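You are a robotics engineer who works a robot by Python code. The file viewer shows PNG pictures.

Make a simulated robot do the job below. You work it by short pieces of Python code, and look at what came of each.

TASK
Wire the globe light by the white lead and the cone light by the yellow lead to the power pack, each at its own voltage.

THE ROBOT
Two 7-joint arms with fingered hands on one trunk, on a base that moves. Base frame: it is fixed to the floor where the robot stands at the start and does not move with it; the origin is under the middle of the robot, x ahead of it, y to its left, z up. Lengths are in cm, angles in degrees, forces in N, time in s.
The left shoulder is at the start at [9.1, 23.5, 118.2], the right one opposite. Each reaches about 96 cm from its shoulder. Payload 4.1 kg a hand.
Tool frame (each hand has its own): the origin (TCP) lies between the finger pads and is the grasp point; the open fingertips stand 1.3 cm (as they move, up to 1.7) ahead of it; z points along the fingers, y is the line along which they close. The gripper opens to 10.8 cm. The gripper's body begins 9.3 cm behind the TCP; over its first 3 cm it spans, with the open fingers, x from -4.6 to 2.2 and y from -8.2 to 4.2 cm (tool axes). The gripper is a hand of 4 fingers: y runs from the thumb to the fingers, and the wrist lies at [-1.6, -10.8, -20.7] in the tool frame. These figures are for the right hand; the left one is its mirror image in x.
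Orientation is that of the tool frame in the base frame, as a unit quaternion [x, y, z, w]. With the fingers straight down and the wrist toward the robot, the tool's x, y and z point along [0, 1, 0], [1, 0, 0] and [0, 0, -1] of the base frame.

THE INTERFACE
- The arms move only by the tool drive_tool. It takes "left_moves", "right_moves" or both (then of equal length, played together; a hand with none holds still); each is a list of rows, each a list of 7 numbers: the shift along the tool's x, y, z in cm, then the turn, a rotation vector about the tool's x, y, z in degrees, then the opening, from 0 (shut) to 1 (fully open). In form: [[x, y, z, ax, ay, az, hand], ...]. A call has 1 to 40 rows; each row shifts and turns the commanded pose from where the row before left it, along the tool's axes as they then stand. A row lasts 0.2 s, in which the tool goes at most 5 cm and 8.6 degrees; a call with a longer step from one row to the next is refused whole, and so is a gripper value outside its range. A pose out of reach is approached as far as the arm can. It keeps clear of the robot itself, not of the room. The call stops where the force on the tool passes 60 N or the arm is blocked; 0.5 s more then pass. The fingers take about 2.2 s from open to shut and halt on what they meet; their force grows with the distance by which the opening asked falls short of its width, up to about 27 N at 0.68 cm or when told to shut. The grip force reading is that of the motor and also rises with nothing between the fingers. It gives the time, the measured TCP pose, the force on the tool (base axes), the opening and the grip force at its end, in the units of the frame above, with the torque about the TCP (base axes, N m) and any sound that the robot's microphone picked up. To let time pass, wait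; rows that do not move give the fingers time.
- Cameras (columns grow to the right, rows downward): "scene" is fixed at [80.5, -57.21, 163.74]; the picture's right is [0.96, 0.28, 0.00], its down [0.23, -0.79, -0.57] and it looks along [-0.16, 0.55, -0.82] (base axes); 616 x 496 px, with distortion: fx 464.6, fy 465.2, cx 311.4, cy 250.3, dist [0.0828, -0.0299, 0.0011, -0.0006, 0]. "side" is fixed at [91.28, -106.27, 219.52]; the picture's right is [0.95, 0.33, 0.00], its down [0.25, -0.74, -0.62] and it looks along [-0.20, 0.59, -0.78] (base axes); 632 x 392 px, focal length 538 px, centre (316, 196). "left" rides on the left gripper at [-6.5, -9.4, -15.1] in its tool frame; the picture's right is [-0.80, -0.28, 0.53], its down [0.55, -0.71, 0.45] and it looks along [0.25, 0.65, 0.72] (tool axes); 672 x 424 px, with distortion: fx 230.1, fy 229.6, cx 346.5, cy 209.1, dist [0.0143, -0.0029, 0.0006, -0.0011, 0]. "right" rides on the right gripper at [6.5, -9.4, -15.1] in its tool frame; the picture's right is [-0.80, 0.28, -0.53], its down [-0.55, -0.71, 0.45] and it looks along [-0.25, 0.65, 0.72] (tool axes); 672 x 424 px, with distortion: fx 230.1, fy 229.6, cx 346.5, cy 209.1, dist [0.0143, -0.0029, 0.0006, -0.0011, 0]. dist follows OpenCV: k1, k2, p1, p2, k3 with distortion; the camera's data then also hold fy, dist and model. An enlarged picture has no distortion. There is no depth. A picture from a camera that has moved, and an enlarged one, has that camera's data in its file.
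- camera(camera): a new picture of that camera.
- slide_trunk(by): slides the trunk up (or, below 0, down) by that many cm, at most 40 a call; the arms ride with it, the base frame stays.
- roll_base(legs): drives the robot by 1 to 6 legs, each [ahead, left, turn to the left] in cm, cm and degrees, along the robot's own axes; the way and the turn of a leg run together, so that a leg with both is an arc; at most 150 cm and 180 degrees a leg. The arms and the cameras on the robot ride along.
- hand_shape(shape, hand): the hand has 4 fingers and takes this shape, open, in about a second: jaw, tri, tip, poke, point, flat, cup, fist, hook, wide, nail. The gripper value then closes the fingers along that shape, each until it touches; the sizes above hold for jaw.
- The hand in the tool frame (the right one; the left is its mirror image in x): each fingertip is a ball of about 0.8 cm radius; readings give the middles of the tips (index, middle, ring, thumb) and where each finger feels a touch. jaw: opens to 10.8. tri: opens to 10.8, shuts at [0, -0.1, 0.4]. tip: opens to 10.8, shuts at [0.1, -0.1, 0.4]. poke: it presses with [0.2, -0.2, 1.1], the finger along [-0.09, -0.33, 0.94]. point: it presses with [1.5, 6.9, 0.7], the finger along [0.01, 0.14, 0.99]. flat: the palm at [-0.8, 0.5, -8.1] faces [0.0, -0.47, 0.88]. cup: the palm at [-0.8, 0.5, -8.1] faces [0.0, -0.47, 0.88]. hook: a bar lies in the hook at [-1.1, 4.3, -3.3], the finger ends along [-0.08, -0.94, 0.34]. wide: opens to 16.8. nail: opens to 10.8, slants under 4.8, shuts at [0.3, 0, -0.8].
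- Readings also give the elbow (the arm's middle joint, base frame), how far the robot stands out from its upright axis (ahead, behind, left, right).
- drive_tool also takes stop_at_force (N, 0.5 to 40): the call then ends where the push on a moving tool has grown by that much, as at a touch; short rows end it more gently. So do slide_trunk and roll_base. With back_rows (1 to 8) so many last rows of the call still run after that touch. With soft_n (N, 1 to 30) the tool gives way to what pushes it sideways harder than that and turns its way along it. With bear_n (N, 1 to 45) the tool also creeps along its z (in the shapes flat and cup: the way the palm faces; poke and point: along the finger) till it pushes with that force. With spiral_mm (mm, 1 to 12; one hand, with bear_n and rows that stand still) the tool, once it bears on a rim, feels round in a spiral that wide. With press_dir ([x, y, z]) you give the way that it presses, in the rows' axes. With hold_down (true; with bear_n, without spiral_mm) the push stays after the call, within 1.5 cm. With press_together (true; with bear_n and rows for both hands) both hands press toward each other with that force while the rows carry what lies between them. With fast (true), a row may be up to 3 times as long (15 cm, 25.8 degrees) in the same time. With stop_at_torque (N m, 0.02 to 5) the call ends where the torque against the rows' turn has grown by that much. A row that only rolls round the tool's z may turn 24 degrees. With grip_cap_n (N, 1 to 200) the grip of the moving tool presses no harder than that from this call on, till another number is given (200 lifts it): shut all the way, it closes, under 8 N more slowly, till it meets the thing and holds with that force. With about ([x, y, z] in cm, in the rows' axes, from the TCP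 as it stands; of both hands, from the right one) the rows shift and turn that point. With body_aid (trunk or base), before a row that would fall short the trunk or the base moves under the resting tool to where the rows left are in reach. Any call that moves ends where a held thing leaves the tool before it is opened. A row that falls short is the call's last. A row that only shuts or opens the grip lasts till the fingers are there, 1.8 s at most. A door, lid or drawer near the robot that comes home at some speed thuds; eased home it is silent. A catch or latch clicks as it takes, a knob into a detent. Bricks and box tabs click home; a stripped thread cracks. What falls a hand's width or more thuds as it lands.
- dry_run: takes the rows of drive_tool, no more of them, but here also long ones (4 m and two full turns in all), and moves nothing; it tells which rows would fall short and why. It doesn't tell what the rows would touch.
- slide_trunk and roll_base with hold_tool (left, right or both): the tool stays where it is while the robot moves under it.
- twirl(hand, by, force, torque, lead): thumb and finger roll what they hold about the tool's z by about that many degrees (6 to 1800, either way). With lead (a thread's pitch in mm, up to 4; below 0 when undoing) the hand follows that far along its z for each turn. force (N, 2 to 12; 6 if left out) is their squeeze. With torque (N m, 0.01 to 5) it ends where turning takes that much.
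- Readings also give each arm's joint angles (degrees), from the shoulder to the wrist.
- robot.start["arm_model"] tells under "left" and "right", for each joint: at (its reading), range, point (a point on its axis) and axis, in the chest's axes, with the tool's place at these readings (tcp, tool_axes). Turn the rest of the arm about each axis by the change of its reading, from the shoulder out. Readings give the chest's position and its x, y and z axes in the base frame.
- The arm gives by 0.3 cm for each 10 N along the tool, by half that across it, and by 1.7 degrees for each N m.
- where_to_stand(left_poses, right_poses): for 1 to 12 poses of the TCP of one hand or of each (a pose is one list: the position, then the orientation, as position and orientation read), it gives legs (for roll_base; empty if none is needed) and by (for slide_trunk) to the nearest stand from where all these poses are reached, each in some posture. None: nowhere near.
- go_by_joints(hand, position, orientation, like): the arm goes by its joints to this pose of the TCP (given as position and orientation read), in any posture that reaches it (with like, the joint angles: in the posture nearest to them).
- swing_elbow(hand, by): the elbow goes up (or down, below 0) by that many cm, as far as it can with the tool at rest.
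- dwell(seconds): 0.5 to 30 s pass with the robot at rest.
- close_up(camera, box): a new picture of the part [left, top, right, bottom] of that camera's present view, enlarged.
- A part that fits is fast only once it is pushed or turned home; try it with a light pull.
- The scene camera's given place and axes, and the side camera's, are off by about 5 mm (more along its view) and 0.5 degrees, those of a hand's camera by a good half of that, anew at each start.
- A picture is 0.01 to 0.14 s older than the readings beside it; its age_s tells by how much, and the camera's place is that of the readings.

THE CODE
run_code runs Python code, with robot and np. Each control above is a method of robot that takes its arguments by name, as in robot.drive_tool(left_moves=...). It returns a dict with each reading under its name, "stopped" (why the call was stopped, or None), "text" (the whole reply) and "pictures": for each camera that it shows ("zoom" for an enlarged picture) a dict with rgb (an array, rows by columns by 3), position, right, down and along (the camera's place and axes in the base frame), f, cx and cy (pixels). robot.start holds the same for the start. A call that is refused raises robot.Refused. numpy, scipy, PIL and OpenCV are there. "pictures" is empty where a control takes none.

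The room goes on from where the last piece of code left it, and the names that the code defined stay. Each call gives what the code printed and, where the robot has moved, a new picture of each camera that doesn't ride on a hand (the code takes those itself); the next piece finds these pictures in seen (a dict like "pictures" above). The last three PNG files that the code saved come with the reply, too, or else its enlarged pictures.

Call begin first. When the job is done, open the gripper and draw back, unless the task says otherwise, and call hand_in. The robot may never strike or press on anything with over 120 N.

Request:
begin()

```text
The code runs in /workdir/runs/start0.
clock: 0.0
left_position: [65.86, 19.74, 107.56]
left_orientation: [0.707, 0.707, -0.001, -0.001]
left_force: [-0.4, -0.1, 0.6]
left_torque: [-0.03, -0.03, 0.0]
left_gripper_width: 10.76
left_gripper_force: 0.1
left_shape: jaw
left_fingertips: [[-0.9, 6.09, 0.43], [1.0, 6.11, 0.34], [2.84, 6.2, 0.05], [0.71, -6.1, 0.24]]
left_joint angles: [70.5, 60.5, -51.6, 119.7, 59.5, -89.6, 69.7]
left_elbow: [37.82, 49.2, 117.57]
right_position: [57.28, -37.75, 108.63]
right_orientation: [0.707, 0.707, -0.001, 0.0]
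right_force: [0.5, 0.2, -0.7]
right_torque: [0.01, 0.0, -0.04]
right_gripper_width: 10.78
right_gripper_force: 0.1
right_shape: jaw
right_fingertips: [[0.88, 6.13, 0.43], [-0.98, 6.23, 0.39], [-2.74, 6.14, -0.05], [-0.74, -6.04, 0.18]]
right_joint angles: [43.9, 82.2, -16.6, 107.1, -104.1, 82.8, -148.0]
right_elbow: [22.24, -59.48, 117.7]
trunk travel left (down, up): [-67.5, 26.5]
robot x, y, heading: [-0.02, 0.03, -0.3]
stands out: [74.2, 28.9, 56.5, 67.2]
chest position: [0.4, -0.11, 116.8]
chest axes: [[1.0, 0.0, -0.0039], [0.0, 1.0, 0.0007], [0.0039, -0.0007, 1.0]]
at 0 s; pictures: scene, side
```

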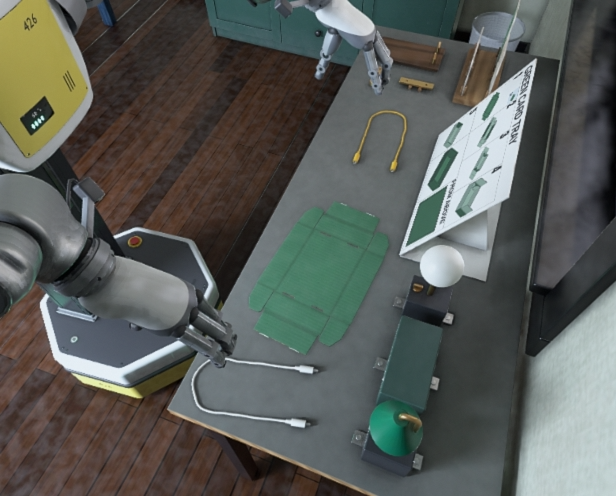

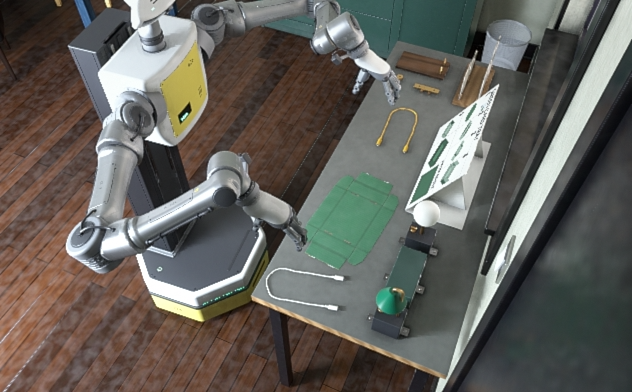

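```python
from PIL import Image
import cv2
def save(p,name): Image.fromarray(p['rgb']).save(name)
print(robot.start.keys())
r=robot.close_up(camera='scene',box=[330,230,490,490]); save(r['pictures']['zoom'],'a.png'); print(r['text'])
r=robot.camera(camera='right'); save(r['pictures']['right'],'b.png')
print({k:v for k,v in r['pictures']['right'].items() if k!='rgb'})
r=robot.camera(camera='left'); save(r['pictures']['left'],'c.png')
```

```text
dict_keys(['stopped', 'text', 'clock', 'left_position', 'left_orientation', 'left_force', 'left_torque', 'left_gripper_width', 'left_gripper_force', 'left_shape', 'left_fingertips', 'left_joint angles', 'left_elbow', 'right_position', 'right_orientation', 'right_force', 'right_torque', 'right_gripper_width', 'right_gripper_force', 'right_shape', 'right_fingertips', 'right_joint angles', 'right_elbow', 'trunk travel left (down, up)', 'robot x, y, heading', 'stands out', 'chest position', 'chest axes', 'pictures', 'arm_model'])
1.96 times; it has an f, cx and cy of its own
{'position': array([ 48.04, -31.19, 123.74]), 'right': array([ 0.2833, -0.7984,  0.5312]), 'down': array([-0.7064, -0.5484, -0.4475]), 'along': array([ 0.6486, -0.2486, -0.7194]), 'f': 230.1, 'cx': 346.5, 'cy': 209.1, 'fy': 229.6, 'dist': array([ 0.0143, -0.0029,  0.0006, -0.0011,  0.    ]), 'model': 'radial', 'age_s': 0.037}
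at 0 s; pictures: a.png, b.png, c.png
```

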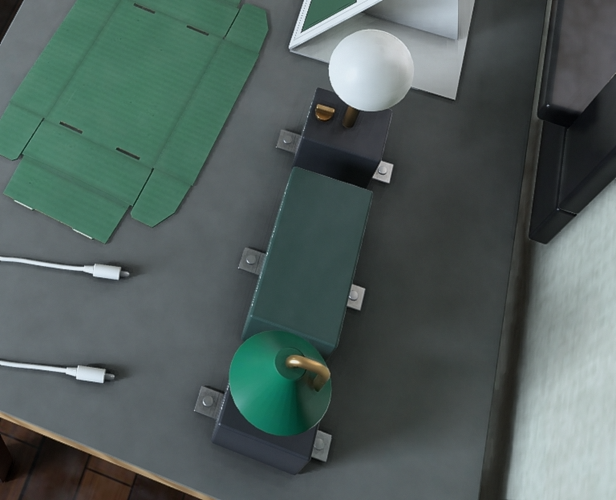

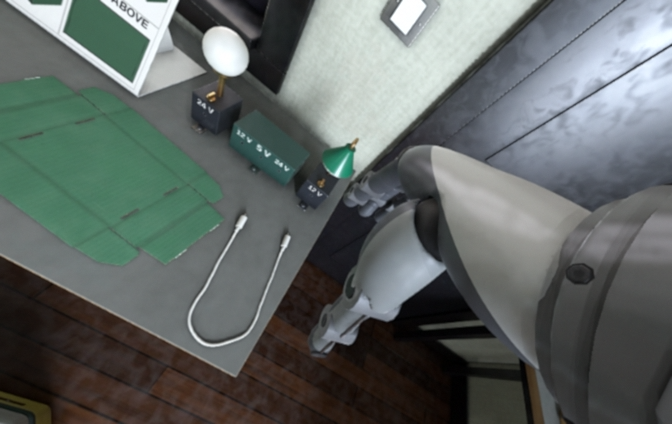

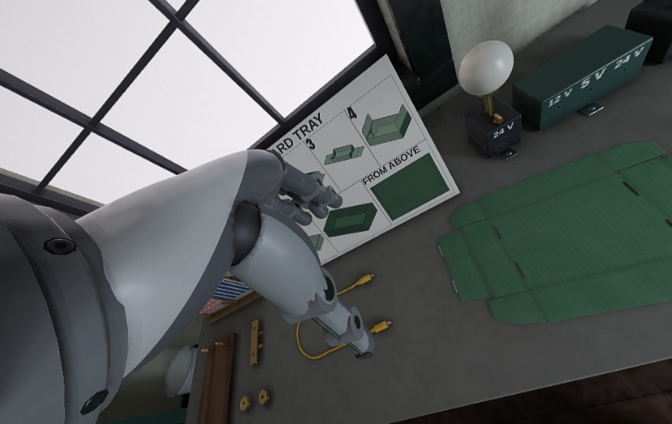

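```python
r=robot.close_up(camera='right',box=[180,70,350,220]); save(r['pictures']['zoom'],'a.png'); print(r['text']); zr=r['pictures']['zoom']
r=robot.close_up(camera='left',box=[455,20,672,175]); save(r['pictures']['zoom'],'b.png'); zl=r['pictures']['zoom']
r=robot.close_up(camera='scene',box=[180,340,330,440]); save(r['pictures']['zoom'],'c.png'); zs=r['pictures']['zoom']
print({k:v for k,v in zs.items() if k!='rgb'}, zs['rgb'].shape)
print(robot.start['arm_model'])
```

```text
2.82 times; it has an f, cx and cy of its own
{'position': array([ 80.5 , -57.21, 163.74]), 'right': array([0.9597, 0.2809, 0.    ]), 'down': array([ 0.2306, -0.7878, -0.5711]), 'along': array([-0.1604,  0.5481, -0.8209]), 'f': 1925.1, 'cx': 538.9, 'cy': -320.7, 'age_s': 0.053} (500, 616, 3)
{'left': {'at': [70.51, 60.49, -51.63, 119.66, 59.49, -89.63, 69.66], 'range': [[-66.0, 170.0], [-23.0, 147.0], [-147.0, 147.0], [2.0, 144.0], [-164.0, 164.0], [-115.0, 115.0], [-172.0, 172.0]], 'point': [[6.54, 16.65, 0.04], [8.59, 23.59, 1.43], [16.47, 31.93, 1.12], [37.11, 49.32, 1.09], [43.06, 40.37, 3.55], [54.2, 21.6, 11.89], [57.54, 21.59, 7.52]], 'axis': [[0.0012, -0.9556, -0.2948], [0.3302, -0.2779, 0.9021], [-0.6862, -0.7269, 0.0272], [0.1435, -0.1719, -0.9746], [-0.2801, 0.9375, -0.2066], [-0.7449, -0.348, -0.5692], [-0.6073, 0.0005, 0.7945]], 'slides': [False, False, False, False, False, False, False], 'tcp': [65.17, 19.96, -8.73], 'tool_axes': [[0.0, 1.0, -0.0007], [1.0, 0.0, 0.0069], [0.0069, -0.0007, -1.0]]}, 'right': {'at': [43.86, 82.25, -16.63, 107.11, -104.1, 82.77, -147.99], 'range': [[-66.0, 170.0], [-23.0, 147.0], [-147.0, 147.0], [2.0, 144.0], [-164.0, 164.0], [-115.0, 115.0], [-172.0, 172.0]], 'point': [[6.54, -16.48, 0.07], [8.05, -23.66, 0.66], [11.4, -34.64, 0.42], [21.98, -59.46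, 1.2], [31.53, -56.54, 5.87], [45.5, -39.2, 12.98], [48.84, -39.2, 8.61]], 'axis': [[-0.0012, -0.9551, 0.2962], [-0.7184, -0.2053, -0.6647], [0.2923, -0.9561, -0.0206], [-0.3992, -0.1416, 0.9059], [0.7446, 0.5265, 0.4104], [-0.4216, 0.8476, -0.3223], [0.6071, -0.0002, -0.7946]], 'slides': [False, False, False, False, False, False, False], 'tcp': [56.46, -37.58, -7.64], 'tool_axes': [[-0.0006, 1.0, -0.0006], [1.0, 0.0006, 0.0067], [0.0067, -0.0006, -1.0]]}}
at 0 s; pictures: a.png, b.png, c.png
```

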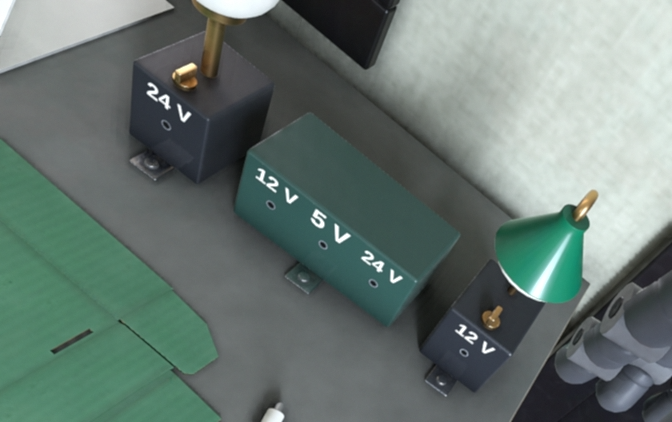

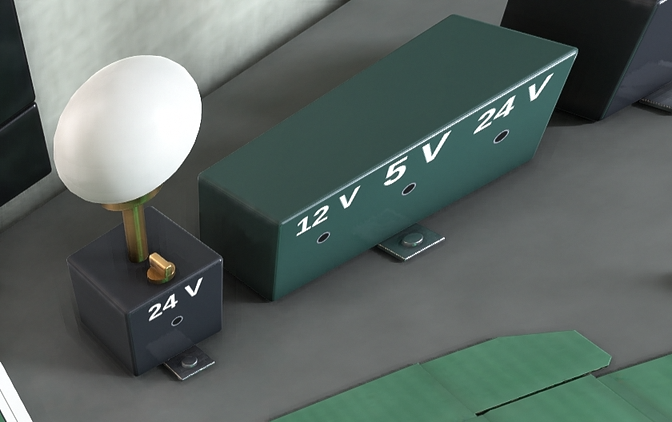

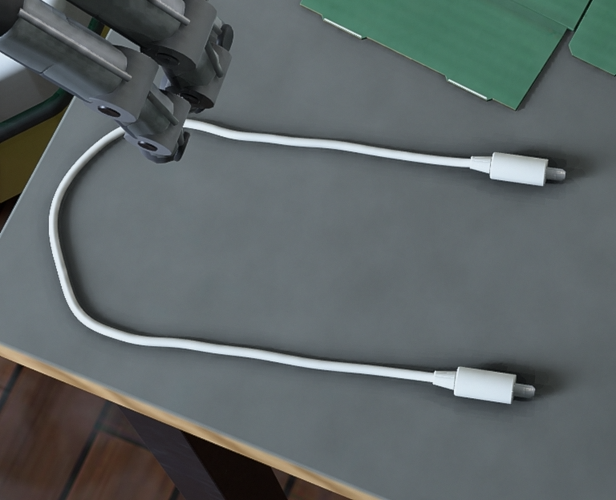

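```python
from scipy.spatial.transform import Rotation as Rot
np.set_printoptions(precision=2,suppress=True,linewidth=150)
def ray(p,uv):
    u,v=uv
    f=p['f']; fy=p.get('fy',f)
    if p.get('dist') is not None:
        K=np.array([[f,0,p['cx']],[0,fy,p['cy']],[0,0,1.]])
        x,y=cv2.undistortPoints(np.array([[[u,v]]],float),K,np.array(p['dist'],float))[0,0]
    else: x=(u-p['cx'])/f; y=(v-p['cy'])/fy
    d=np.array(p['along'])+x*np.array(p['right'])+y*np.array(p['down'])
    return np.array(p['position'],float), d/np.linalg.norm(d)
def proj(p,X):
    d=np.array(X,float)-p['position']
    c=np.array([d@p['right'],d@p['down'],d@p['along']])
    f=p['f']; fy=p.get('fy',f)
    if p.get('dist') is not None:
        K=np.array([[f,0,p['cx']],[0,fy,p['cy']],[0,0,1.]])
        return cv2.projectPoints(c[None],np.zeros(3),np.zeros(3),K,np.array(p['dist'],float))[0][0,0]
    return np.array([p['cx']+f*c[0]/c[2],p['cy']+fy*c[1]/c[2]])
def tri(*obs):
    A=np.zeros((3,3));b=np.zeros(3);rs=[]
    for p,uv in obs:
        o,d=ray(p,uv);M=np.eye(3)-np.outer(d,d);A+=M;b+=M@o;rs.append((o,M))
    X=np.linalg.solve(A,b)
    return X,np.array([np.linalg.norm(M@(X-o)) for o,M in rs])
def onz(p,uv,z):
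    o,d=ray(p,uv);return o+d*(z-o[2])/d[2]
for n,a,b in [('globe',(166,125),(177,321)),('12',(271,205),(323,238)),('5',(322,244),(408,189)),('24',(374,283),(502,136)),('bolt',(302,274),(412,240)),('bolt g',(150,160),(190,361))]:
    print(n,*tri((zr,a),(zl,b)))
r=robot.close_up(camera='right',box=[170,190,320,370]); save(r['pictures']['zoom'],'a.png'); zr2=r['pictures']['zoom']
r=robot.close_up(camera='scene',box=[330,90,430,190]); save(r['pictures']['zoom'],'b.png'); zs2=r['pictures']['zoom']
r=robot.close_up(camera='left',box=[280,255,420,375]); save(r['pictures']['zoom'],'c.png'); zl2=r['pictures']['zoom']
```

```text
globe [86.83 -7.61 80.18] [0.06 0.06]
12 [ 86.06 -17.08  80.19] [0.03 0.03]
5 [ 85.58 -21.96  80.33] [0.05 0.05]
24 [ 85.18 -27.05  80.33] [0. 0.]
bolt [ 84.32 -21.73  77.01] [0.02 0.02]
bolt g [85.53 -7.45 76.98] [0. 0.]
at 0 s; pictures: a.png, b.png, c.png
```

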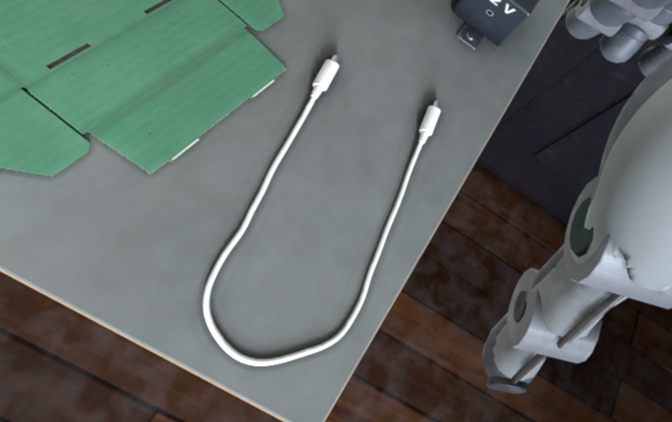

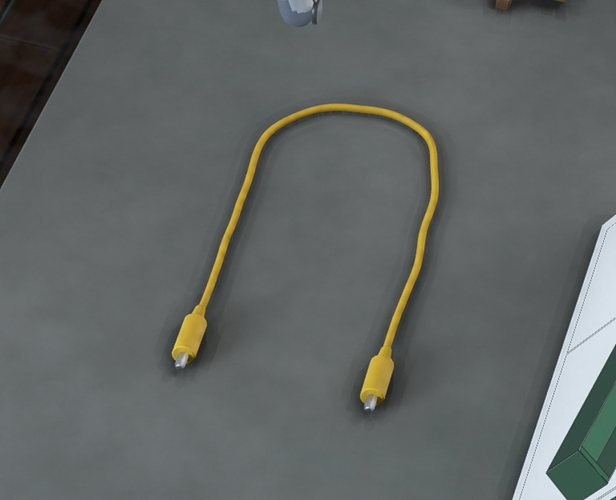

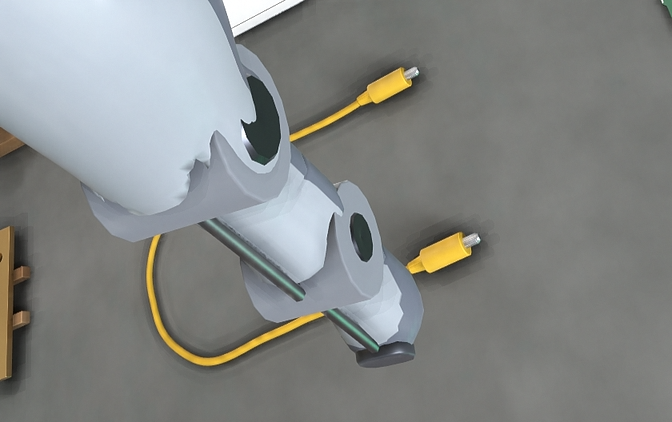

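```python
for n,a,b in [('w1 tip',(336,56),(565,175)),('w1 body',(327,73),(518,170)),('w1 back',(320,87),(491,167)),('w2 tip',(436,101),(534,392)),('w2 body',(430,120),(485,385)),('w2 back',(425,133),(456,380))]:
    print(n,*tri((zr2,a),(zs,b)))
for n,a,b in [('y1 tip',(479,238),(180,365)),('y1 body',(443,252),(189,338)),('y2 tip',(418,71),(369,408)),('y2 body',(388,86),(377,379))]:
    print(n,*tri((zl2,a),(zs2,b)))
W=[(470,162),(340,146),(220,132),(185,124),(120,130),(75,170),(53,230),(75,310),(140,341),(280,358),(434,377)]
Wp=np.array([onz(zs,w,76.8) for w in W]);print(Wp,np.linalg.norm(np.diff(Wp,axis=0),axis=1).sum())
Y=[(202,305),(226,240),(258,150),(285,120),(340,107),(400,117),(432,145),(434,200),(420,250),(388,345)]
Yp=np.array([onz(zs2,w,76.8) for w in Y]);print(Yp,np.linalg.norm(np.diff(Yp,axis=0),axis=1).sum())
S=robot.start['pictures']['scene']
for n,uv in [('corner',(168,409)),('edge',(360,55)),('near',(375,495)),('card',(250,305)),('card',(304,354)),('card',(389,240)),('card',(338,201)),('card',(332,345)),('sign',(400,256)),('sign',(487,280))]:
    print(n,onz(S,uv,76.5))
print('cone sock', ray(zr,(464,353)))
o,d=ray(zr,(464,353)); print(o+d*(80.3-o[2])/d[2])
```

```text
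w1 tip [ 72.57 -26.63  77.96] [0.36 0.36]
w1 body [ 70.51 -27.04  78.35] [0.25 0.25]
w1 back [ 69.23 -27.22  78.14] [0.3 0.3]
w2 tip [ 73.91 -36.22  77.91] [0.3 0.3]
w2 body [ 71.81 -36.58  78.13] [0.3 0.3]
w2 back [ 70.52 -36.75  78.07] [0.34 0.34]
y1 tip [66.97 28.58 78.85] [0.13 0.13]
y1 body [67.05 30.63 78.91] [0.23 0.23]
y2 tip [76.61 28.37 78.71] [0.03 0.03]
y2 body [76.65 30.41 78.81] [0.08 0.08]
[[ 68.15 -26.5   76.8 ]
 [ 62.04 -27.48  76.8 ]
 [ 56.37 -28.42  76.8 ]
 [ 54.63 -28.52  76.8 ]
 [ 51.79 -29.66  76.8 ]
 [ 50.56 -32.06  76.8 ]
 [ 50.76 -34.97  76.8 ]
 [ 53.24 -38.04  76.8 ]
 [ 56.57 -38.48  76.8 ]
 [ 62.8  -37.43  76.8 ]
 [ 69.58 -36.29  76.8 ]] 42.85418047144539
[[66.64 35.19 76.8 ]
 [66.75 40.45 76.8 ]
 [66.86 48.13 76.8 ]
 [67.78 51.06 76.8 ]
 [70.54 53.04 76.8 ]
 [73.96 53.14 76.8 ]
 [76.1  51.27 76.8 ]
 [76.99 46.78 76.8 ]
 [76.95 42.61 76.8 ]
 [76.61 35.   76.8 ]] 42.04200104758187
corner [ 48.25 -40.09  76.5 ]
edge [57.08 77.77 76.5 ]
near [ 87.3  -43.08  76.5 ]
card [ 54.97 -16.06  76.5 ]
card [ 69.04 -23.25  76.5 ]
card [79.9   8.88 76.5 ]
card [65.6  17.09 76.5 ]
card [ 73.86 -19.88  76.5 ]
sign [83.13  5.17 76.5 ]
sign [102.19   4.23  76.5 ]
cone sock (array([ 48.04, -31.19, 123.74]), array([ 0.64, -0.09, -0.76]))
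[ 84.35 -36.45  80.3 ]
at 0 s; pictures: none, as the robot has not moved
```

```python
ST={'r':robot.start}
GR={'left':1.0,'right':1.0}
def upd(r):
    if 'right_position' in r: ST['r']=r
    return r
def pose(h):
    r=ST['r'];return np.array(r[h+'_position'],float),Rot.from_quat(r[h+'_orientation'])
def brief(r,h):
    print(h,'t',r['clock'],'pos',r[h+'_position'],'q',r[h+'_orientation'],'F',r[h+'_force'],'T',r[h+'_torque'],'w',r[h+'_gripper_width'],'gf',r[h+'_gripper_force'],'stop',r['stopped'])
def mkrows(p0,R0,p1,R1,g,step=4.0,astep=7.0,n=None):
    rv=(R0.inv()*R1).as_rotvec()
    if n is None: n=int(max(1,np.ceil(np.linalg.norm(p1-p0)/step),np.ceil(np.degrees(np.linalg.norm(rv))/astep)))
    rows=[];R=R0;dR=Rot.from_rotvec(rv/n)
    for i in range(n):
        d=R.inv().apply((p1-p0)/n)
        rows.append([*map(float,d),*map(float,np.degrees(rv/n)),float(g)])
        R=R*dR
    return rows
def go(h,p=None,R=None,g=None,step=4.0,astep=7.0,dry=False,quiet=False,**kw):
    p0,R0=pose(h)
    p=p0 if p is None else np.array(p,float); R=R0 if R is None else R
    g=GR[h] if g is None else g
    rows=mkrows(p0,R0,p,R,g,step,astep)
    if dry:
        r=robot.dry_run(**{h+'_moves':rows[:40]}); print(r['text']); return r
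    GR[h]=g
    for i in range(0,len(rows),40):
        r=upd(robot.drive_tool(**{h+'_moves':rows[i:i+40]},**kw))
        if r['stopped']: break
    if not quiet: brief(r,h)
    return r
def grip(h,g,n=1,**kw):
    GR[h]=g
    r=upd(robot.drive_tool(**{h+'_moves':[[0,0,0,0,0,0,g]]*n},**kw));brief(r,h);return r
R_def=Rot.from_matrix(np.array([[0,1,0],[1,0,0],[0,0,-1.]]).T)
def Ryaw(yaw): return Rot.from_euler('z',yaw,degrees=True)*R_def
def zoom(cam,box,name):
    r=robot.close_up(camera=cam,box=[int(round(b)) for b in box]);p=r['pictures']['zoom'];save(p,name);return p
def cam(c,name=None):
    r=robot.camera(camera=c);p=r['pictures'][c]
    if name: save(p,name)
    return p
def zoomat(c,X,half,name):
    p=cam(c);u,v=proj(p,X);H,Wd=p['rgb'].shape[:2];hv=half*H/Wd
    u=np.clip(u,half,Wd-half);v=np.clip(v,hv,H-hv)
    return zoom(c,[u-half,v-hv,u+half,v+hv],name)
for sh in ['tri','tip','nail']:
    r=upd(robot.hand_shape(shape=sh,hand='right'));print(sh,r['right_fingertips'],r['right_gripper_width'])
    r=grip('right',0.14);print(r['right_fingertips'])
    zoomat('scene',pose('right')[0]+[0,0,4],60,sh+'.png')
print(r['text'])
```

```text
tri [[0.99, 6.16, 0.34], [-0.98, 6.23, 0.39], [-2.84, -0.9, -5.77], [-0.74, -6.04, 0.18]] 10.55
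right t 3.9 pos [57.15, -37.64, 108.71] q [0.707, 0.707, 0.0, 0.0] F [-0.2, 0.4, 0.0] T [0.0, 0.0, 0.04] w 1.67 gf 0.0 stop None
[[0.93, 1.49, 0.45], [-1.03, 1.54, 0.46], [-2.67, -0.79, -6.03], [0.01, -1.56, 0.28]]
tip [[0.07, 6.07, 0.32], [-0.98, -0.44, -5.04], [-2.67, -0.79, -6.03], [-0.65, -6.08, 0.2]] 9.9
right t 7.3 pos [57.16, -37.64, 108.71] q [0.707, 0.707, 0.0, 0.0] F [0.5, 0.0, 1.1] T [-0.01, 0.02, -0.01] w 1.24 gf 0.0 stop None
[[0.07, 1.4, 0.52], [-1.03, -0.43, -5.13], [-2.67, -0.79, -6.03], [0.05, -1.49, 0.32]]
nail [[0.05, 5.63, 0.5], [-1.03, -0.43, -5.13], [-2.67, -0.66, -6.0], [-0.73, -5.98, 0.23]] 10.23
right t 10.7 pos [57.16, -37.64, 108.71] q [0.707, 0.707, 0.0, 0.0] F [0.9, 0.4, -0.1] T [0.01, 0.01, 0.02] w 1.46 gf 0.1 stop None
[[0.22, 1.49, -0.7], [-0.91, -0.43, -5.02], [-2.68, -0.83, -5.92], [0.05, -1.65, -0.92]]
clock: 10.7
left_position: [65.86, 19.73, 107.58]
left_orientation: [0.707, 0.707, 0.0, -0.001]
left_force: [0.2, 0.5, -0.2]
left_mean force: [0.11, 0.02, -0.19]
left_torque: [-0.02, 0.01, -0.03]
left_gripper_width: 10.76
left_gripper_force: 0.0
left_shape: jaw
left_fingertips: [[-0.9, 6.09, 0.43], [1.0, 6.11, 0.34], [2.84, 6.2, 0.05], [0.71, -6.1, 0.24]]
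left_joint angles: [70.6, 60.5, -51.6, 119.6, 59.6, -89.7, 69.6]
left_elbow: [37.82, 49.2, 117.57]
right_position: [57.16, -37.64, 108.71]
right_orientation: [0.707, 0.707, 0.0, 0.0]
right_force: [0.9, 0.4, -0.1]
right_mean force: [0.07, -0.03, 0.0]
right_torque: [0.01, 0.01, 0.02]
right_gripper_width: 1.46
right_gripper_force: 0.1
right_shape: nail
right_fingertips: [[0.22, 1.49, -0.7], [-0.91, -0.43, -5.02], [-2.68, -0.83, -5.92], [0.05, -1.65, -0.92]]
right_joint angles: [43.9, 82.3, -16.6, 107.2, -103.9, 82.9, -147.9]
right_elbow: [22.13, -59.47, 117.92]
right joints allow a turn about the tool's z of: [330.0, -10.0]
trunk travel left (down, up): [-67.5, 26.5]
robot x, y, heading: [-0.02, 0.03, -0.3]
stands out: [74.2, 28.9, 56.5, 67.2]
chest position: [0.4, -0.11, 116.8]
chest axes: [[1.0, 0.0, -0.0039], [0.0, 1.0, 0.0007], [0.0039, -0.0007, 1.0]]
at 11 s; pictures: scene, side, tri.png, tip.png, nail.png
```

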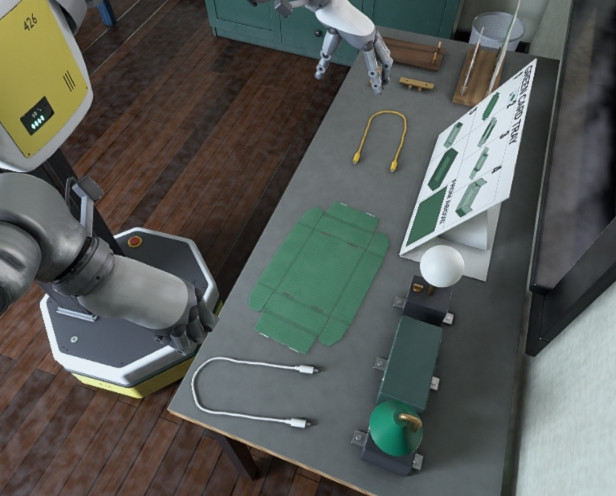

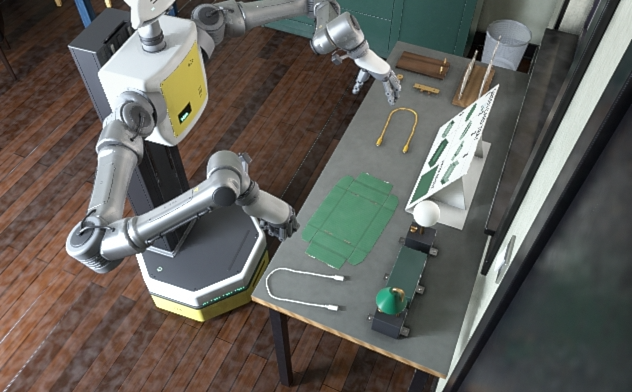

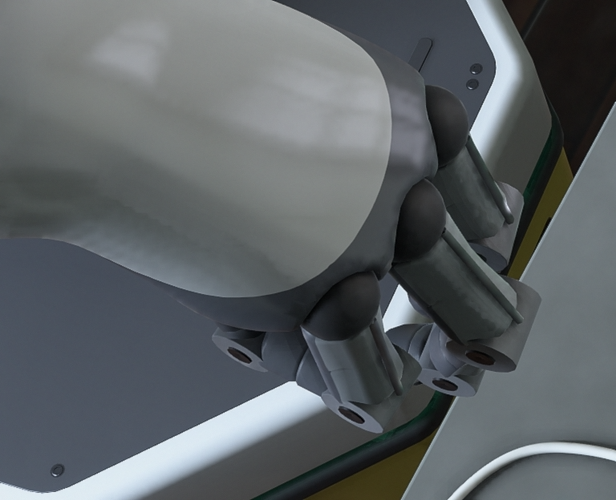

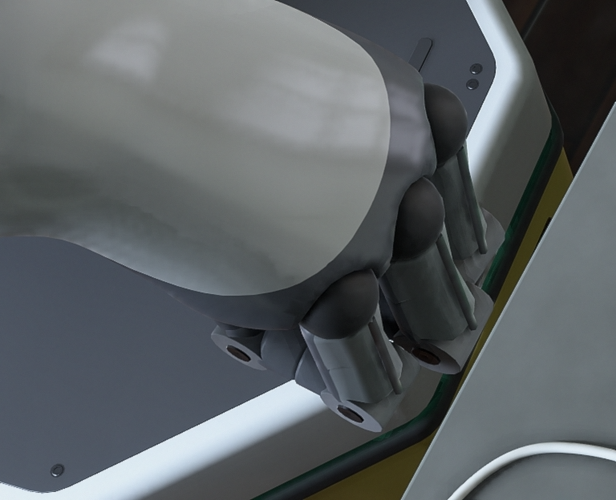

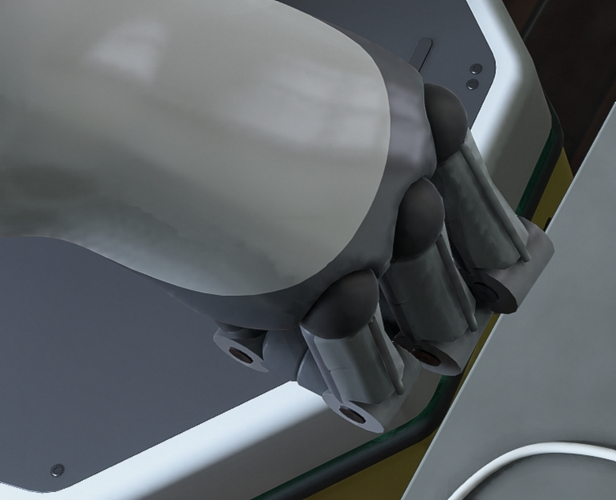

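```python
def Rg(yaw,tilt=0,roll=0):
    # right hand: tool x points along heading yaw (deg), tilt leans the fingers forward
    return Rot.from_euler('z',yaw,degrees=True)*Rot.from_euler('y',-tilt,degrees=True)*Rot.from_euler('x',roll,degrees=True)*Ryaw(-90)
print(Rg(0,20).as_matrix())
for p,R in [([70.5,-27,80],Rg(10,0)),([70.5,-27,80],Rg(10,30)),([84,-27,80.3],Rg(-5,0)),([84,-27,80.3],Rg(-5,30)),([85,-7.6,80.3],Rg(-5,30)),([85,-7.6,80.3],Rg(-5,0)),([83,-36.5,80.3],Rg(-5,0))]:
    print(p); go('right',p,R,dry=True)
S=seen['scene'];D=seen['side']
print('globe',tri((S,(442,266)),(D,(426,214))))
print('cone',tri((S,(396,427)),(D,(391,300))))
print('cone top',tri((zr,(570,215)),(S,(405,418))))
```

```text
[[ 0.94  0.    0.34]
 [ 0.   -1.    0.  ]
 [ 0.34  0.   -0.94]]
[70.5, -27, 80]
every row is in reach
right fingertips at the last pose, as now bent (base frame): [[71.0, -28.5, 80.8], [69.6, -26.8, 85.2], [67.7, -26.7, 86.0], [70.3, -25.3, 81.0]]
[70.5, -27, 80]
every row is in reach
right fingertips at the last pose, as now bent (base frame): [[70.6, -28.5, 80.7], [67.2, -27.2, 84.0], [65.2, -27.2, 83.8], [69.9, -25.4, 80.9]]
[84, -27, 80.3]
right hand would fall short: row 13, 14 (row 13: joint 5 at its end (1 is at the shoulder); short by 0.9 cm and 2.0 degrees; no clear posture reaches the last pose from here; it does with the base 10.0 cm ahead and 0.0 to the left; it does with the tool turned by [19.0, -23.0, 0.0] degrees about the base axes; with body_aid the robot looks for a place from which the rows are in reach)
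right fingertips at the last pose, as now bent (base frame): [[84.1, -28.5, 81.0], [83.2, -26.5, 85.4], [81.4, -26.0, 86.2], [84.3, -25.3, 81.2]]
[84, -27, 80.3]
every row is in reach
right fingertips at the last pose, as now bent (base frame): [[83.7, -28.5, 81.0], [80.7, -26.3, 84.3], [78.8, -25.7, 84.1], [83.8, -25.3, 81.2]]
[85, -7.6, 80.3]
right hand would fall short: row 15 (row 15: the arm is stretched; short by 1.8 cm and 4.0 degrees; the last pose is in reach with the trunk moved by -5.0 cm; with body_aid the robot looks for a place from which the rows are in reach)
right fingertips at the last pose, as now bent (base frame): [[84.7, -9.1, 81.0], [81.7, -6.9, 84.3], [79.8, -6.3, 84.1], [84.8, -5.9, 81.2]]
[85, -7.6, 80.3]
right hand would fall short: row 12, 13, 14 (row 12: joint 5 at its end (1 is at the shoulder); short by 1.3 cm and 2.0 degrees; no clear posture reaches the last pose from here; it does with the base 20.0 cm ahead and 0.0 to the left; with body_aid the robot looks for a place from which the rows are in reach)
right fingertips at the last pose, as now bent (base frame): [[85.1, -9.1, 81.0], [84.2, -7.1, 85.4], [82.4, -6.6, 86.2], [85.3, -5.9, 81.2]]
[83, -36.5, 80.3]
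right hand would fall short: row 14 (row 14: joint 5 at its end (1 is at the shoulder); short by 2.7 cm and 7.0 degrees; no clear posture reaches the last pose from here; it does with the base 10.0 cm ahead and 0.0 to the left; it does with the tool turned by [19.0, -23.0, 0.0] degrees about the base axes; with body_aid the robot looks for a place from which the rows are in reach)
right fingertips at the last pose, as now bent (base frame): [[83.1, -38.0, 81.0], [82.2, -36.0, 85.4], [80.4, -35.5, 86.2], [83.3, -34.8, 81.2]]
globe (array([91.05, -2.46, 87.24]), array([0.07, 0.07]))
cone (array([ 87.88, -34.97,  88.34]), array([0.23, 0.23]))
cone top (array([ 87.85, -36.02,  95.94]), array([0.26, 0.26]))
at 11 s; pictures: scene, side
```

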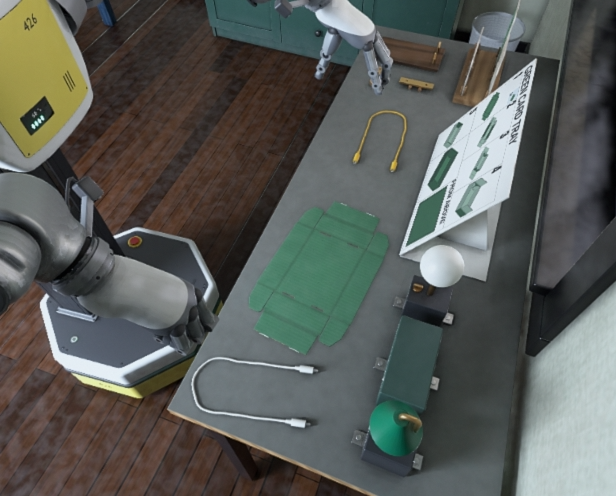

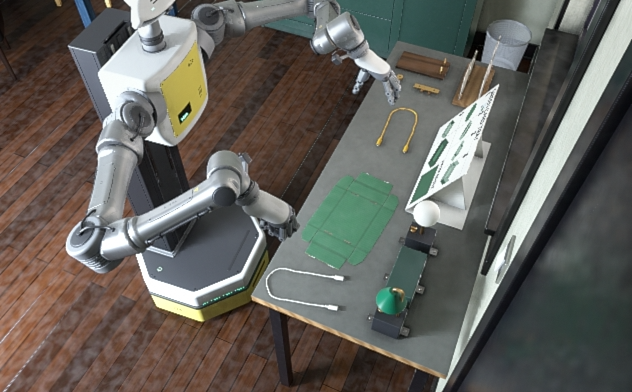

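```python
upd(robot.hand_shape(shape='tip',hand='right'))
r=go('right',[66,-30,96],Rg(0,30),g=0.35)
P1=cam('right','a.png')
Z1=zoomat('right',[85,-22,82],110,'b.png')
Z1p=zoomat('right',[70,-31,78],70,'c.png')
print(r['right_fingertips'],r['right_joint angles'],r['right_elbow'])
```

```text
right t 15.5 pos [66.11, -29.85, 95.94] q [0.966, 0.002, 0.26, 0.001] F [0.3, 0.9, 0.6] T [-0.05, 0.0, -0.05] w 3.56 gf 0.1 stop None
[[0.05, 2.57, 0.4], [-0.91, -0.43, -5.02], [-2.72, -0.77, -6.0], [-0.2, -2.66, 0.38]] [64.4, 56.9, -54.0, 105.6, -141.4, 113.8, -34.1] [37.45, -48.37, 113.78]
at 16 s; pictures: scene, side, a.png, b.png, c.png
```

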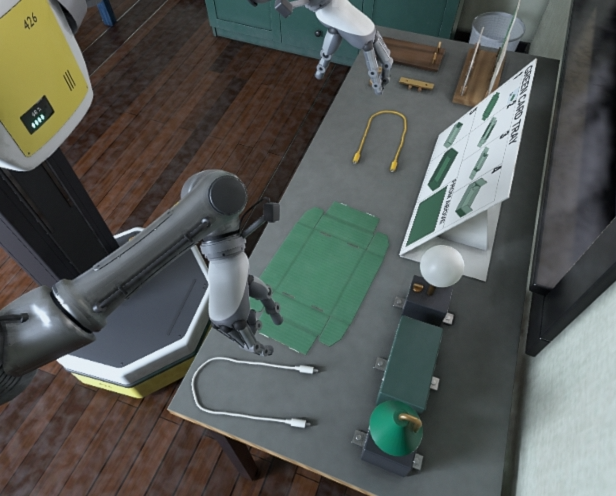

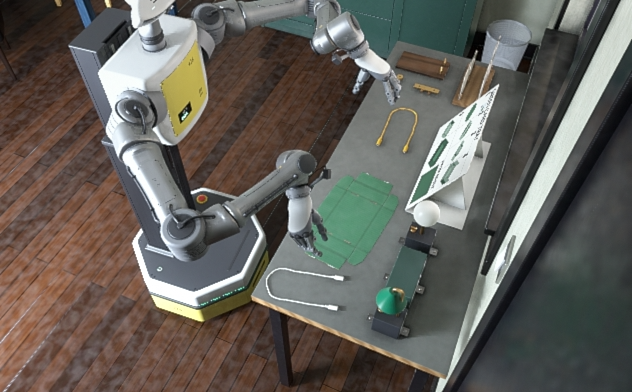

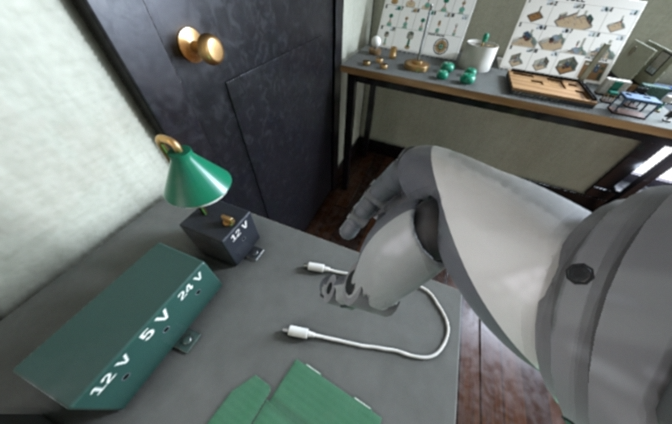

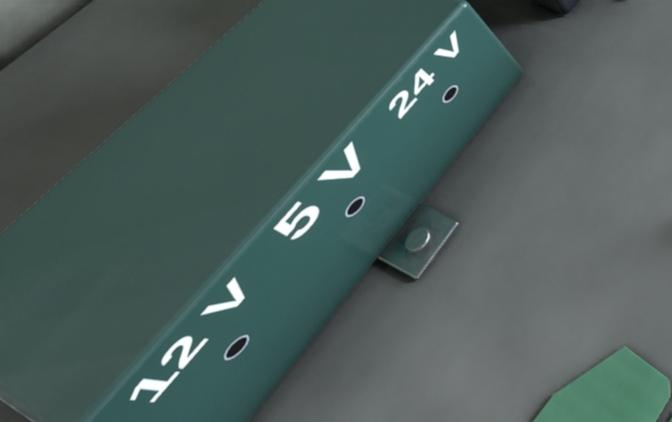

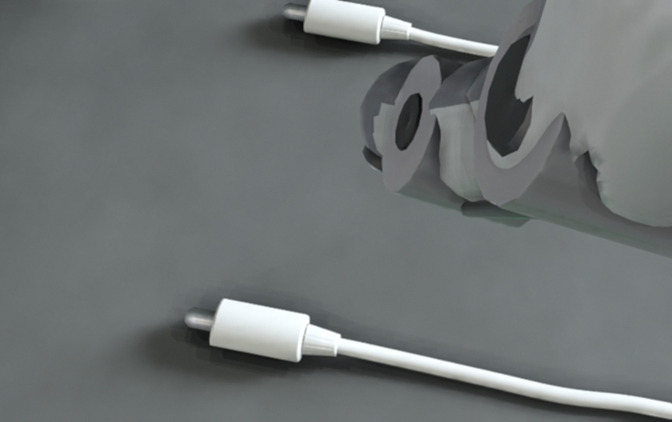

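```python
for n,a,b in [('w1 tip',(336.5,55),(185,318)),('w1 front',(332.5,63),(215,323)),('w1 back',(320,86),(304,337)),('w1 relief',(314,97),(338,346)),('w2 tip',(436.5,100),(283,11)),('w2 back',(425,133),(381,25)),('w2 relief',(421,143),(411,31))]:
    print(n,*tri((zr2,a),(Z1p,b)))
for n,a,b,c in [('12',(271,205),(323,238),(236,348)),('5',(322,244),(408,189),(355,207)),('24',(374,283),(502,136),(450,94)),('bolt',(302,274),(412,240),(418,238))]:
    print(n,*tri((zr,a),(Z1,c)),*tri((zr,a),(zl,b),(Z1,c)))
Z1c=zoomat('right',[86,-36,86],90,'a.png')
```

```text
w1 tip [ 72.88 -26.99  77.48] [0.16 0.16]
w1 front [ 72.04 -27.13  77.43] [0.15 0.15]
w1 back [ 69.47 -27.51  77.7 ] [0.14 0.14]
w1 relief [ 68.51 -27.65  77.36] [0.15 0.15]
w2 tip [ 74.08 -36.57  77.77] [0.15 0.15]
w2 back [ 70.76 -37.23  77.52] [0.2 0.2]
w2 relief [ 69.73 -37.35  77.51] [0.19 0.19]
12 [ 85.01 -17.55  81.48] [0.11 0.11] [ 86.14 -17.23  80.06] [0.19 0.07 0.24]
5 [ 84.53 -22.29  81.63] [0.12 0.12] [ 85.64 -22.16  80.22] [0.22 0.1  0.29]
24 [ 84.52 -27.16  81.19] [0.07 0.07] [ 85.2  -27.19  80.29] [0.14 0.08 0.2 ]
bolt [ 83.03 -22.22  78.96] [0.18 0.18] [ 84.43 -22.02  76.84] [0.31 0.14 0.42]
at 16 s; pictures: a.png
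```

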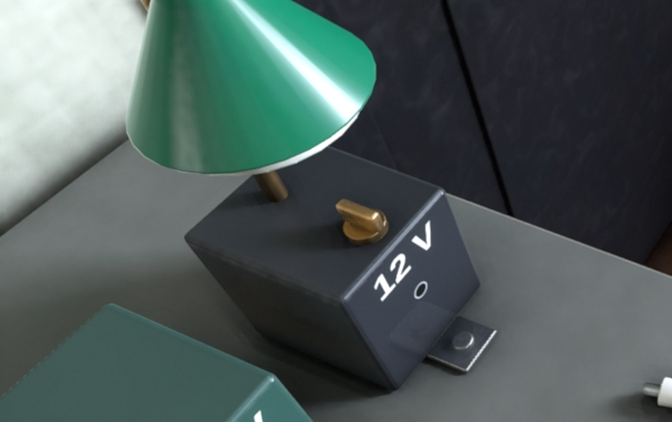

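```python
from scipy.optimize import least_squares
AM=robot.start['arm_model']
def fk(h,q):
    m=AM[h];R=Rot.identity();t=np.zeros(3);pts=[]
    for i in range(7):
        a=np.array(m['axis'][i]);a=a/np.linalg.norm(a);p=np.array(m['point'][i])
        pts.append(R.apply(p)+t)
        Ri=Rot.from_rotvec(a*np.radians(q[i]-m['at'][i]))
        t=R.apply(p-Ri.apply(p))+t;R=R*Ri
    return R.apply(m['tcp'])+t,R*Rot.from_matrix(np.array(m['tool_axes']).T),np.array(pts)
r=ST['r'];p,R,pts=fk('right',r['right_joint angles']);print(p+r['chest position'],R.as_quat(),r['chest position'])
def ik(h,p,R,chest,head=0,q0=None):
    rg=np.array(AM[h]['range']);H=Rot.from_euler('z',head,degrees=True)
    pc=H.inv().apply(np.array(p)-chest);Rc=H.inv()*R
    q0=np.array(ST['r'][h+'_joint angles'] if q0 is None else q0,float)
    def res(q):
        pp,RR,_=fk(h,q);m=np.minimum(q-rg[:,0],rg[:,1]-q)
        return np.r_[(pp-pc)*10,np.degrees((Rc.inv()*RR).as_rotvec())*5,np.maximum(0,35-m)*0.05]
    s=least_squares(res,np.clip(q0,rg[:,0]+.1,rg[:,1]-.1),bounds=(rg[:,0],rg[:,1]),max_nfev=60)
    q=s.x;m=np.minimum(q-rg[:,0],rg[:,1]-q)
    return q,m.min(),np.linalg.norm(s.fun[:6]),H.apply(fk(h,q)[2][3])+chest
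T=[([85,-7.6,80.3],Rg(-5,30)),([83,-36.5,80.3],Rg(-5,30)),([70.5,-27,77.7],Rg(9,30))]
for ch,hd in [([0,0,117],0),([0,0,107],0),([0,0,97],0),([0,15,107],0),([10,15,107],0),([10,15,117],0),([10,25,112],0),([10,25,112],-25)]:
    print(ch,hd)
    for p,R in T:
        q,m,e,el=ik('right',p,R,np.array(ch,float),hd);print('   ',q.round(),round(m,1),round(e,2),el)
```

```text
[ 65.68 -29.94  96.65] [0.96 0.   0.26 0.  ] [0.47, -0.02, 117.06]
[0, 0, 117] 0
    [  80.   -2.  -51.    7. -164.   75.  -42.] 0.2 20.27 [ 43.89 -10.39 110.46]
    [  75.   37.  -89.   43. -129.   70.  -38.] 35.0 0.0 [ 44.57 -35.51 112.52]
    [  85.   42. -112.   83. -129.   71.  -10.] 34.9 0.0 [ 44.46 -37.32 118.91]
[0, 0, 107] 0
    [  87.   -0.  -47.    8. -164.   83.  -48.] 0.0 2.0 [ 44.67 -10.15 105.65]
    [  81.   44.  -84.   53. -129.   79.  -41.] 35.0 0.0 [ 43.88 -38.68 107.92]
    [  86.   51.  -98.   92. -129.   82.  -20.] 33.4 0.01 [ 42.02 -42.1  112.31]
[0, 0, 97] 0
    [  96.    7.  -77.   16. -130.   90.  -48.] 14.3 0.08 [ 45.56 -12.41 101.03]
    [  93.   48.  -96.   55. -116.   80.  -44.] 35.0 0.0 [ 43.26 -38.58 105.94]
    [ 101.   55. -106.   94. -117.   80.  -24.] 35.0 0.0 [ 40.25 -41.6  111.19]
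[0, 15, 107] 0
    [  88.   26.  -95.   38. -119.   80.  -38.] 35.0 0.0 [ 47.   -11.33 108.5 ]
    [  75.   53.  -79.   45. -129.   68.  -55.] 35.0 0.0 [ 40.68 -29.5  106.97]
    [  71.   68.  -82.   91. -136.   75.  -37.] 27.6 0.09 [ 33.84 -37.36 108.94]
[10, 15, 107] 0
    [  98.   36. -112.   71. -108.   81.  -15.] 34.4 0.0 [ 55.68 -16.14 115.99]
    [  75.   68.  -85.   76. -129.   74.  -39.] 34.7 0.02 [ 44.21 -36.97 110.62]
    [  81.   77.  -99.  111. -137.   76.  -21.] 27.1 0.09 [ 40.49 -39.44 114.36]
[10, 15, 117] 0
    [  85.   32. -106.   64. -119.   80.  -14.] 35.0 0.0 [ 56.35 -15.7  117.16]
    [  74.   61.  -98.   68. -129.   64.  -30.] 35.0 0.0 [ 47.19 -34.04 117.3 ]
    [  67.   69.  -94.  104. -147.   74.  -17.] 17.2 0.09 [ 42.32 -38.58 116.75]
[10, 25, 112] 0
    [  85.   47. -100.   73. -123.   80.  -21.] 35.0 0.0 [ 53.38 -14.75 115.11]
    [  67.   69.  -83.   62. -129.   60.  -48.] 35.0 0.0 [ 42.66 -28.33 112.33]
    [  54.   83.  -75.  102. -144.   66.  -35.] 20.1 0.02 [ 33.9  -33.68 113.09]
[10, 25, 112] -25
    [  87.    7.  -88.   36. -129.   74.  -42.] 30.2 0.0 [ 45.4   -7.51 109.32]
    [  78.   23.  -75.   19. -132.   53.  -72.] 17.1 0.05 [ 41.04 -18.33 107.32]
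    [  76.   48.  -89.   81. -139.   62.  -44.] 24.6 0.13 [ 30.8  -30.61 111.05]
at 16 s; pictures: none, as the robot has not moved
```

```python
r=go('right',[62,-32,102])
r=upd(robot.roll_base(legs=[[7,12,0]]));print(r['text'])
r=upd(robot.slide_trunk(by=-5));brief(r,'right');brief(r,'left');print(r['chest position'],r['right_joint angles'])
```

```text
right t 17.0 pos [61.87, -32.2, 102.22] q [0.966, 0.002, 0.26, 0.001] F [-0.3, 0.7, -0.7] T [-0.02, 0.03, 0.02] w 3.57 gf 0.2 stop None
clock: 18.9
left_position: [73.13, 31.71, 107.41]
left_orientation: [0.707, 0.707, 0.0, -0.001]
left_force: [-0.9, 0.1, 0.1]
left_torque: [-0.01, 0.01, 0.01]
left_gripper_width: 10.76
left_gripper_force: 0.1
left_shape: jaw
left_fingertips: [[-0.9, 6.09, 0.43], [1.0, 6.11, 0.34], [2.84, 6.2, 0.05], [0.71, -6.1, 0.24]]
left_joint angles: [70.8, 60.6, -51.5, 119.7, 59.8, -89.8, 69.6]
left_elbow: [44.59, 61.13, 117.64]
right_position: [68.95, -20.13, 102.12]
right_orientation: [0.966, 0.001, 0.258, 0.0]
right_force: [-0.1, 0.2, 0.9]
right_torque: [-0.01, 0.02, 0.0]
right_gripper_width: 3.57
right_gripper_force: 0.1
right_shape: tip
right_fingertips: [[0.05, 2.57, 0.4], [-0.91, -0.43, -5.02], [-2.72, -0.77, -6.0], [-0.2, -2.66, 0.38]]
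right_joint angles: [77.9, 67.9, -65.1, 112.8, -126.1, 111.3, -27.5]
right_elbow: [42.1, -39.45, 122.66]
trunk travel left (down, up): [-67.3, 26.7]
robot x, y, heading: [7.07, 12.03, -0.0]
stands out: [74.2, 28.9, 56.6, 58.2]
chest position: [7.54, 11.99, 116.68]
chest axes: [[1.0, -0.0002, -0.0042], [0.0002, 1.0, 0.0003], [0.0042, -0.0003, 1.0]]
right t 20.1 pos [68.86, -20.19, 97.18] q [0.966, 0.001, 0.258, 0.0] F [0.3, 0.5, -0.1] T [0.02, 0.03, -0.01] w 3.57 gf 0.0 stop None
left t 20.1 pos [73.07, 31.84, 102.72] q [0.707, 0.707, 0.0, -0.001] F [0.2, 0.1, -0.4] T [-0.01, 0.03, -0.01] w 10.76 gf 0.1 stop None
[7.33, 12.03, 111.64] [77.9, 67.9, -65.3, 112.7, -126.2, 111.1, -27.5]
at 20 s; pictures: scene, side
```

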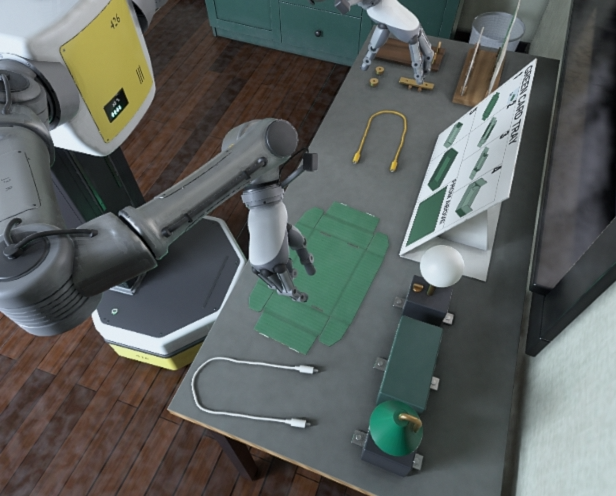

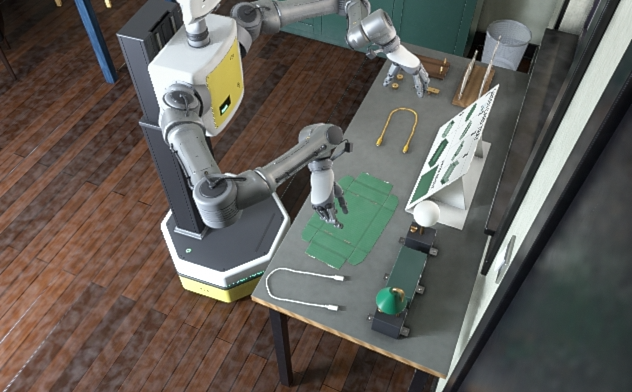

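```python
SOCK={'G':np.array([86.83,-7.65,80.2]),'P12':np.array([86.1,-17.2,80.2]),'P5':np.array([85.64,-22.15,80.2]),'P24':np.array([85.2,-27.15,80.2]),'C':np.array([84.4,-36.5,80.2])}
NRM=np.array([np.cos(np.radians(-5)),np.sin(np.radians(-5)),0])
def projN(p,X):
    d=np.asarray(X,float)-p['position']
    return np.stack([p['cx']+p['f']*(d@p['right'])/(d@p['along']),p['cy']+p.get('fy',p['f'])*(d@p['down'])/(d@p['along'])],-1)
def rect(p,X,ex,ey,half=1.5,res=0.02):
    s=np.arange(-half,half+1e-6,res);A,B=np.meshgrid(s,s)
    uv=projN(p,X+A[...,None]*ex+B[...,None]*ey).astype(np.float32)
    return cv2.remap(p['rgb'],uv[...,0],uv[...,1],cv2.INTER_LINEAR),s
def detsock(p,X):
    ex=np.array([NRM[1],-NRM[0],0]);ey=np.array([0,0,-1.])
    im,s=rect(p,X,ex,ey)
    g=im.astype(np.float32).mean(2)
    t=np.arange(-0.6,0.601,0.02);A,B=np.meshgrid(t,t);rr=np.hypot(A,B)
    best=None
    for r0 in [0.30,0.33,0.36]:
        T=(np.exp(-((rr-r0)/0.04)**2)-0.35*(rr<r0-0.05)).astype(np.float32)
        m=cv2.matchTemplate(g,T,cv2.TM_CCOEFF_NORMED);_,mx,_,loc=cv2.minMaxLoc(m)
        if best is None or mx>best[0]: best=(mx,loc,r0)
    mx,loc,r0=best
    a=s[loc[0]+30];b=s[loc[1]+30]
    vis=im.copy();cv2.circle(vis,(loc[0]+30,loc[1]+30),2,(255,0,0),-1)
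    return projN(p,X+a*ex+b*ey),mx,r0,vis
OBS=[]
def sockviews(c,names=None):
    p=cam(c);H,Wd=p['rgb'].shape[:2];row=[]
    for n,X in SOCK.items():
        if names and n not in names: continue
        u,v=proj(p,X);vis=np.zeros((151,151,3),np.uint8)
        if 12<u<Wd-12 and 12<v<H-12 and (X-p['position'])@p['along']>0:
            uu=np.clip(u,56,Wd-56);vv=np.clip(v,36,H-36)
            z=robot.close_up(camera=c,box=[int(uu-56),int(vv-35),int(uu+56),int(vv+35)])['pictures']['zoom']
            uv,mx,r0,vis=detsock(z,X)
            if mx>0.55:
                OBS.append(dict(c=c,n=n,uv=uv,p={k:w for k,w in z.items() if k!='rgb'},mx=mx))
            cv2.putText(vis,'%s %.2f %.2f'%(n,mx,r0),(2,12),0,0.4,(255,255,0))
        row.append(vis)
    return np.hstack(row)
rows=[]
for p,R in [([74,-14,87],Rg(0,30)),([74,-31,87],Rg(0,30)),([72,-20,88],Rg(30,25)),([73,-26,87],Rg(60,10)),([74,-29,86],Rg(90,0,0))]:
    r=go('right',p,R);print(r['right_joint angles'])
    if r['stopped']: break
    rows.append(sockviews('right'))
Image.fromarray(np.vstack(rows)).save('a.png');cam('right','b.png');print(len(OBS))
```

```text
right t 21.4 pos [74.16, -13.91, 86.97] q [0.966, 0.001, 0.257, 0.0] F [1.0, 0.6, 0.4] T [0.01, -0.05, -0.02] w 3.57 gf 0.0 stop None
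[80.5, 53.2, -80.8, 99.4, -129.6, 102.3, -18.5]
right t 23.6 pos [73.98, -31.05, 86.74] q [0.966, 0.001, 0.257, 0.0] F [0.2, -0.3, 0.8] T [-0.01, 0.01, -0.01] w 3.57 gf 0.1 stop None
[75.3, 73.2, -81.7, 99.8, -131.9, 85.7, -30.5]
right t 25.2 pos [71.85, -19.93, 88.16] q [0.942, 0.252, 0.213, -0.055] F [-0.2, -1.6, -0.1] T [0.01, -0.01, 0.0] w 3.57 gf 0.1 stop None
[79.6, 73.7, -82.8, 111.4, -131.2, 76.2, -46.7]
right t 26.5 pos [73.14, -26.21, 87.14] q [0.862, 0.5, 0.074, -0.046] F [0.4, 0.1, -1.0] T [-0.01, 0.01, -0.01] w 3.57 gf 0.1 stop None
[80.4, 80.2, -88.5, 98.3, -116.8, 52.8, -97.4]
right t 28.1 pos [73.91, -28.86, 85.86] q [0.709, 0.705, 0.0, 0.002] F [0.2, -0.4, 1.3] T [-0.02, -0.01, 0.0] w 3.57 gf 0.1 stop None
[77.7, 81.5, -90.4, 89.5, -100.5, 38.2, -145.3]
21
at 28 s; pictures: scene, side, a.png, b.png
```

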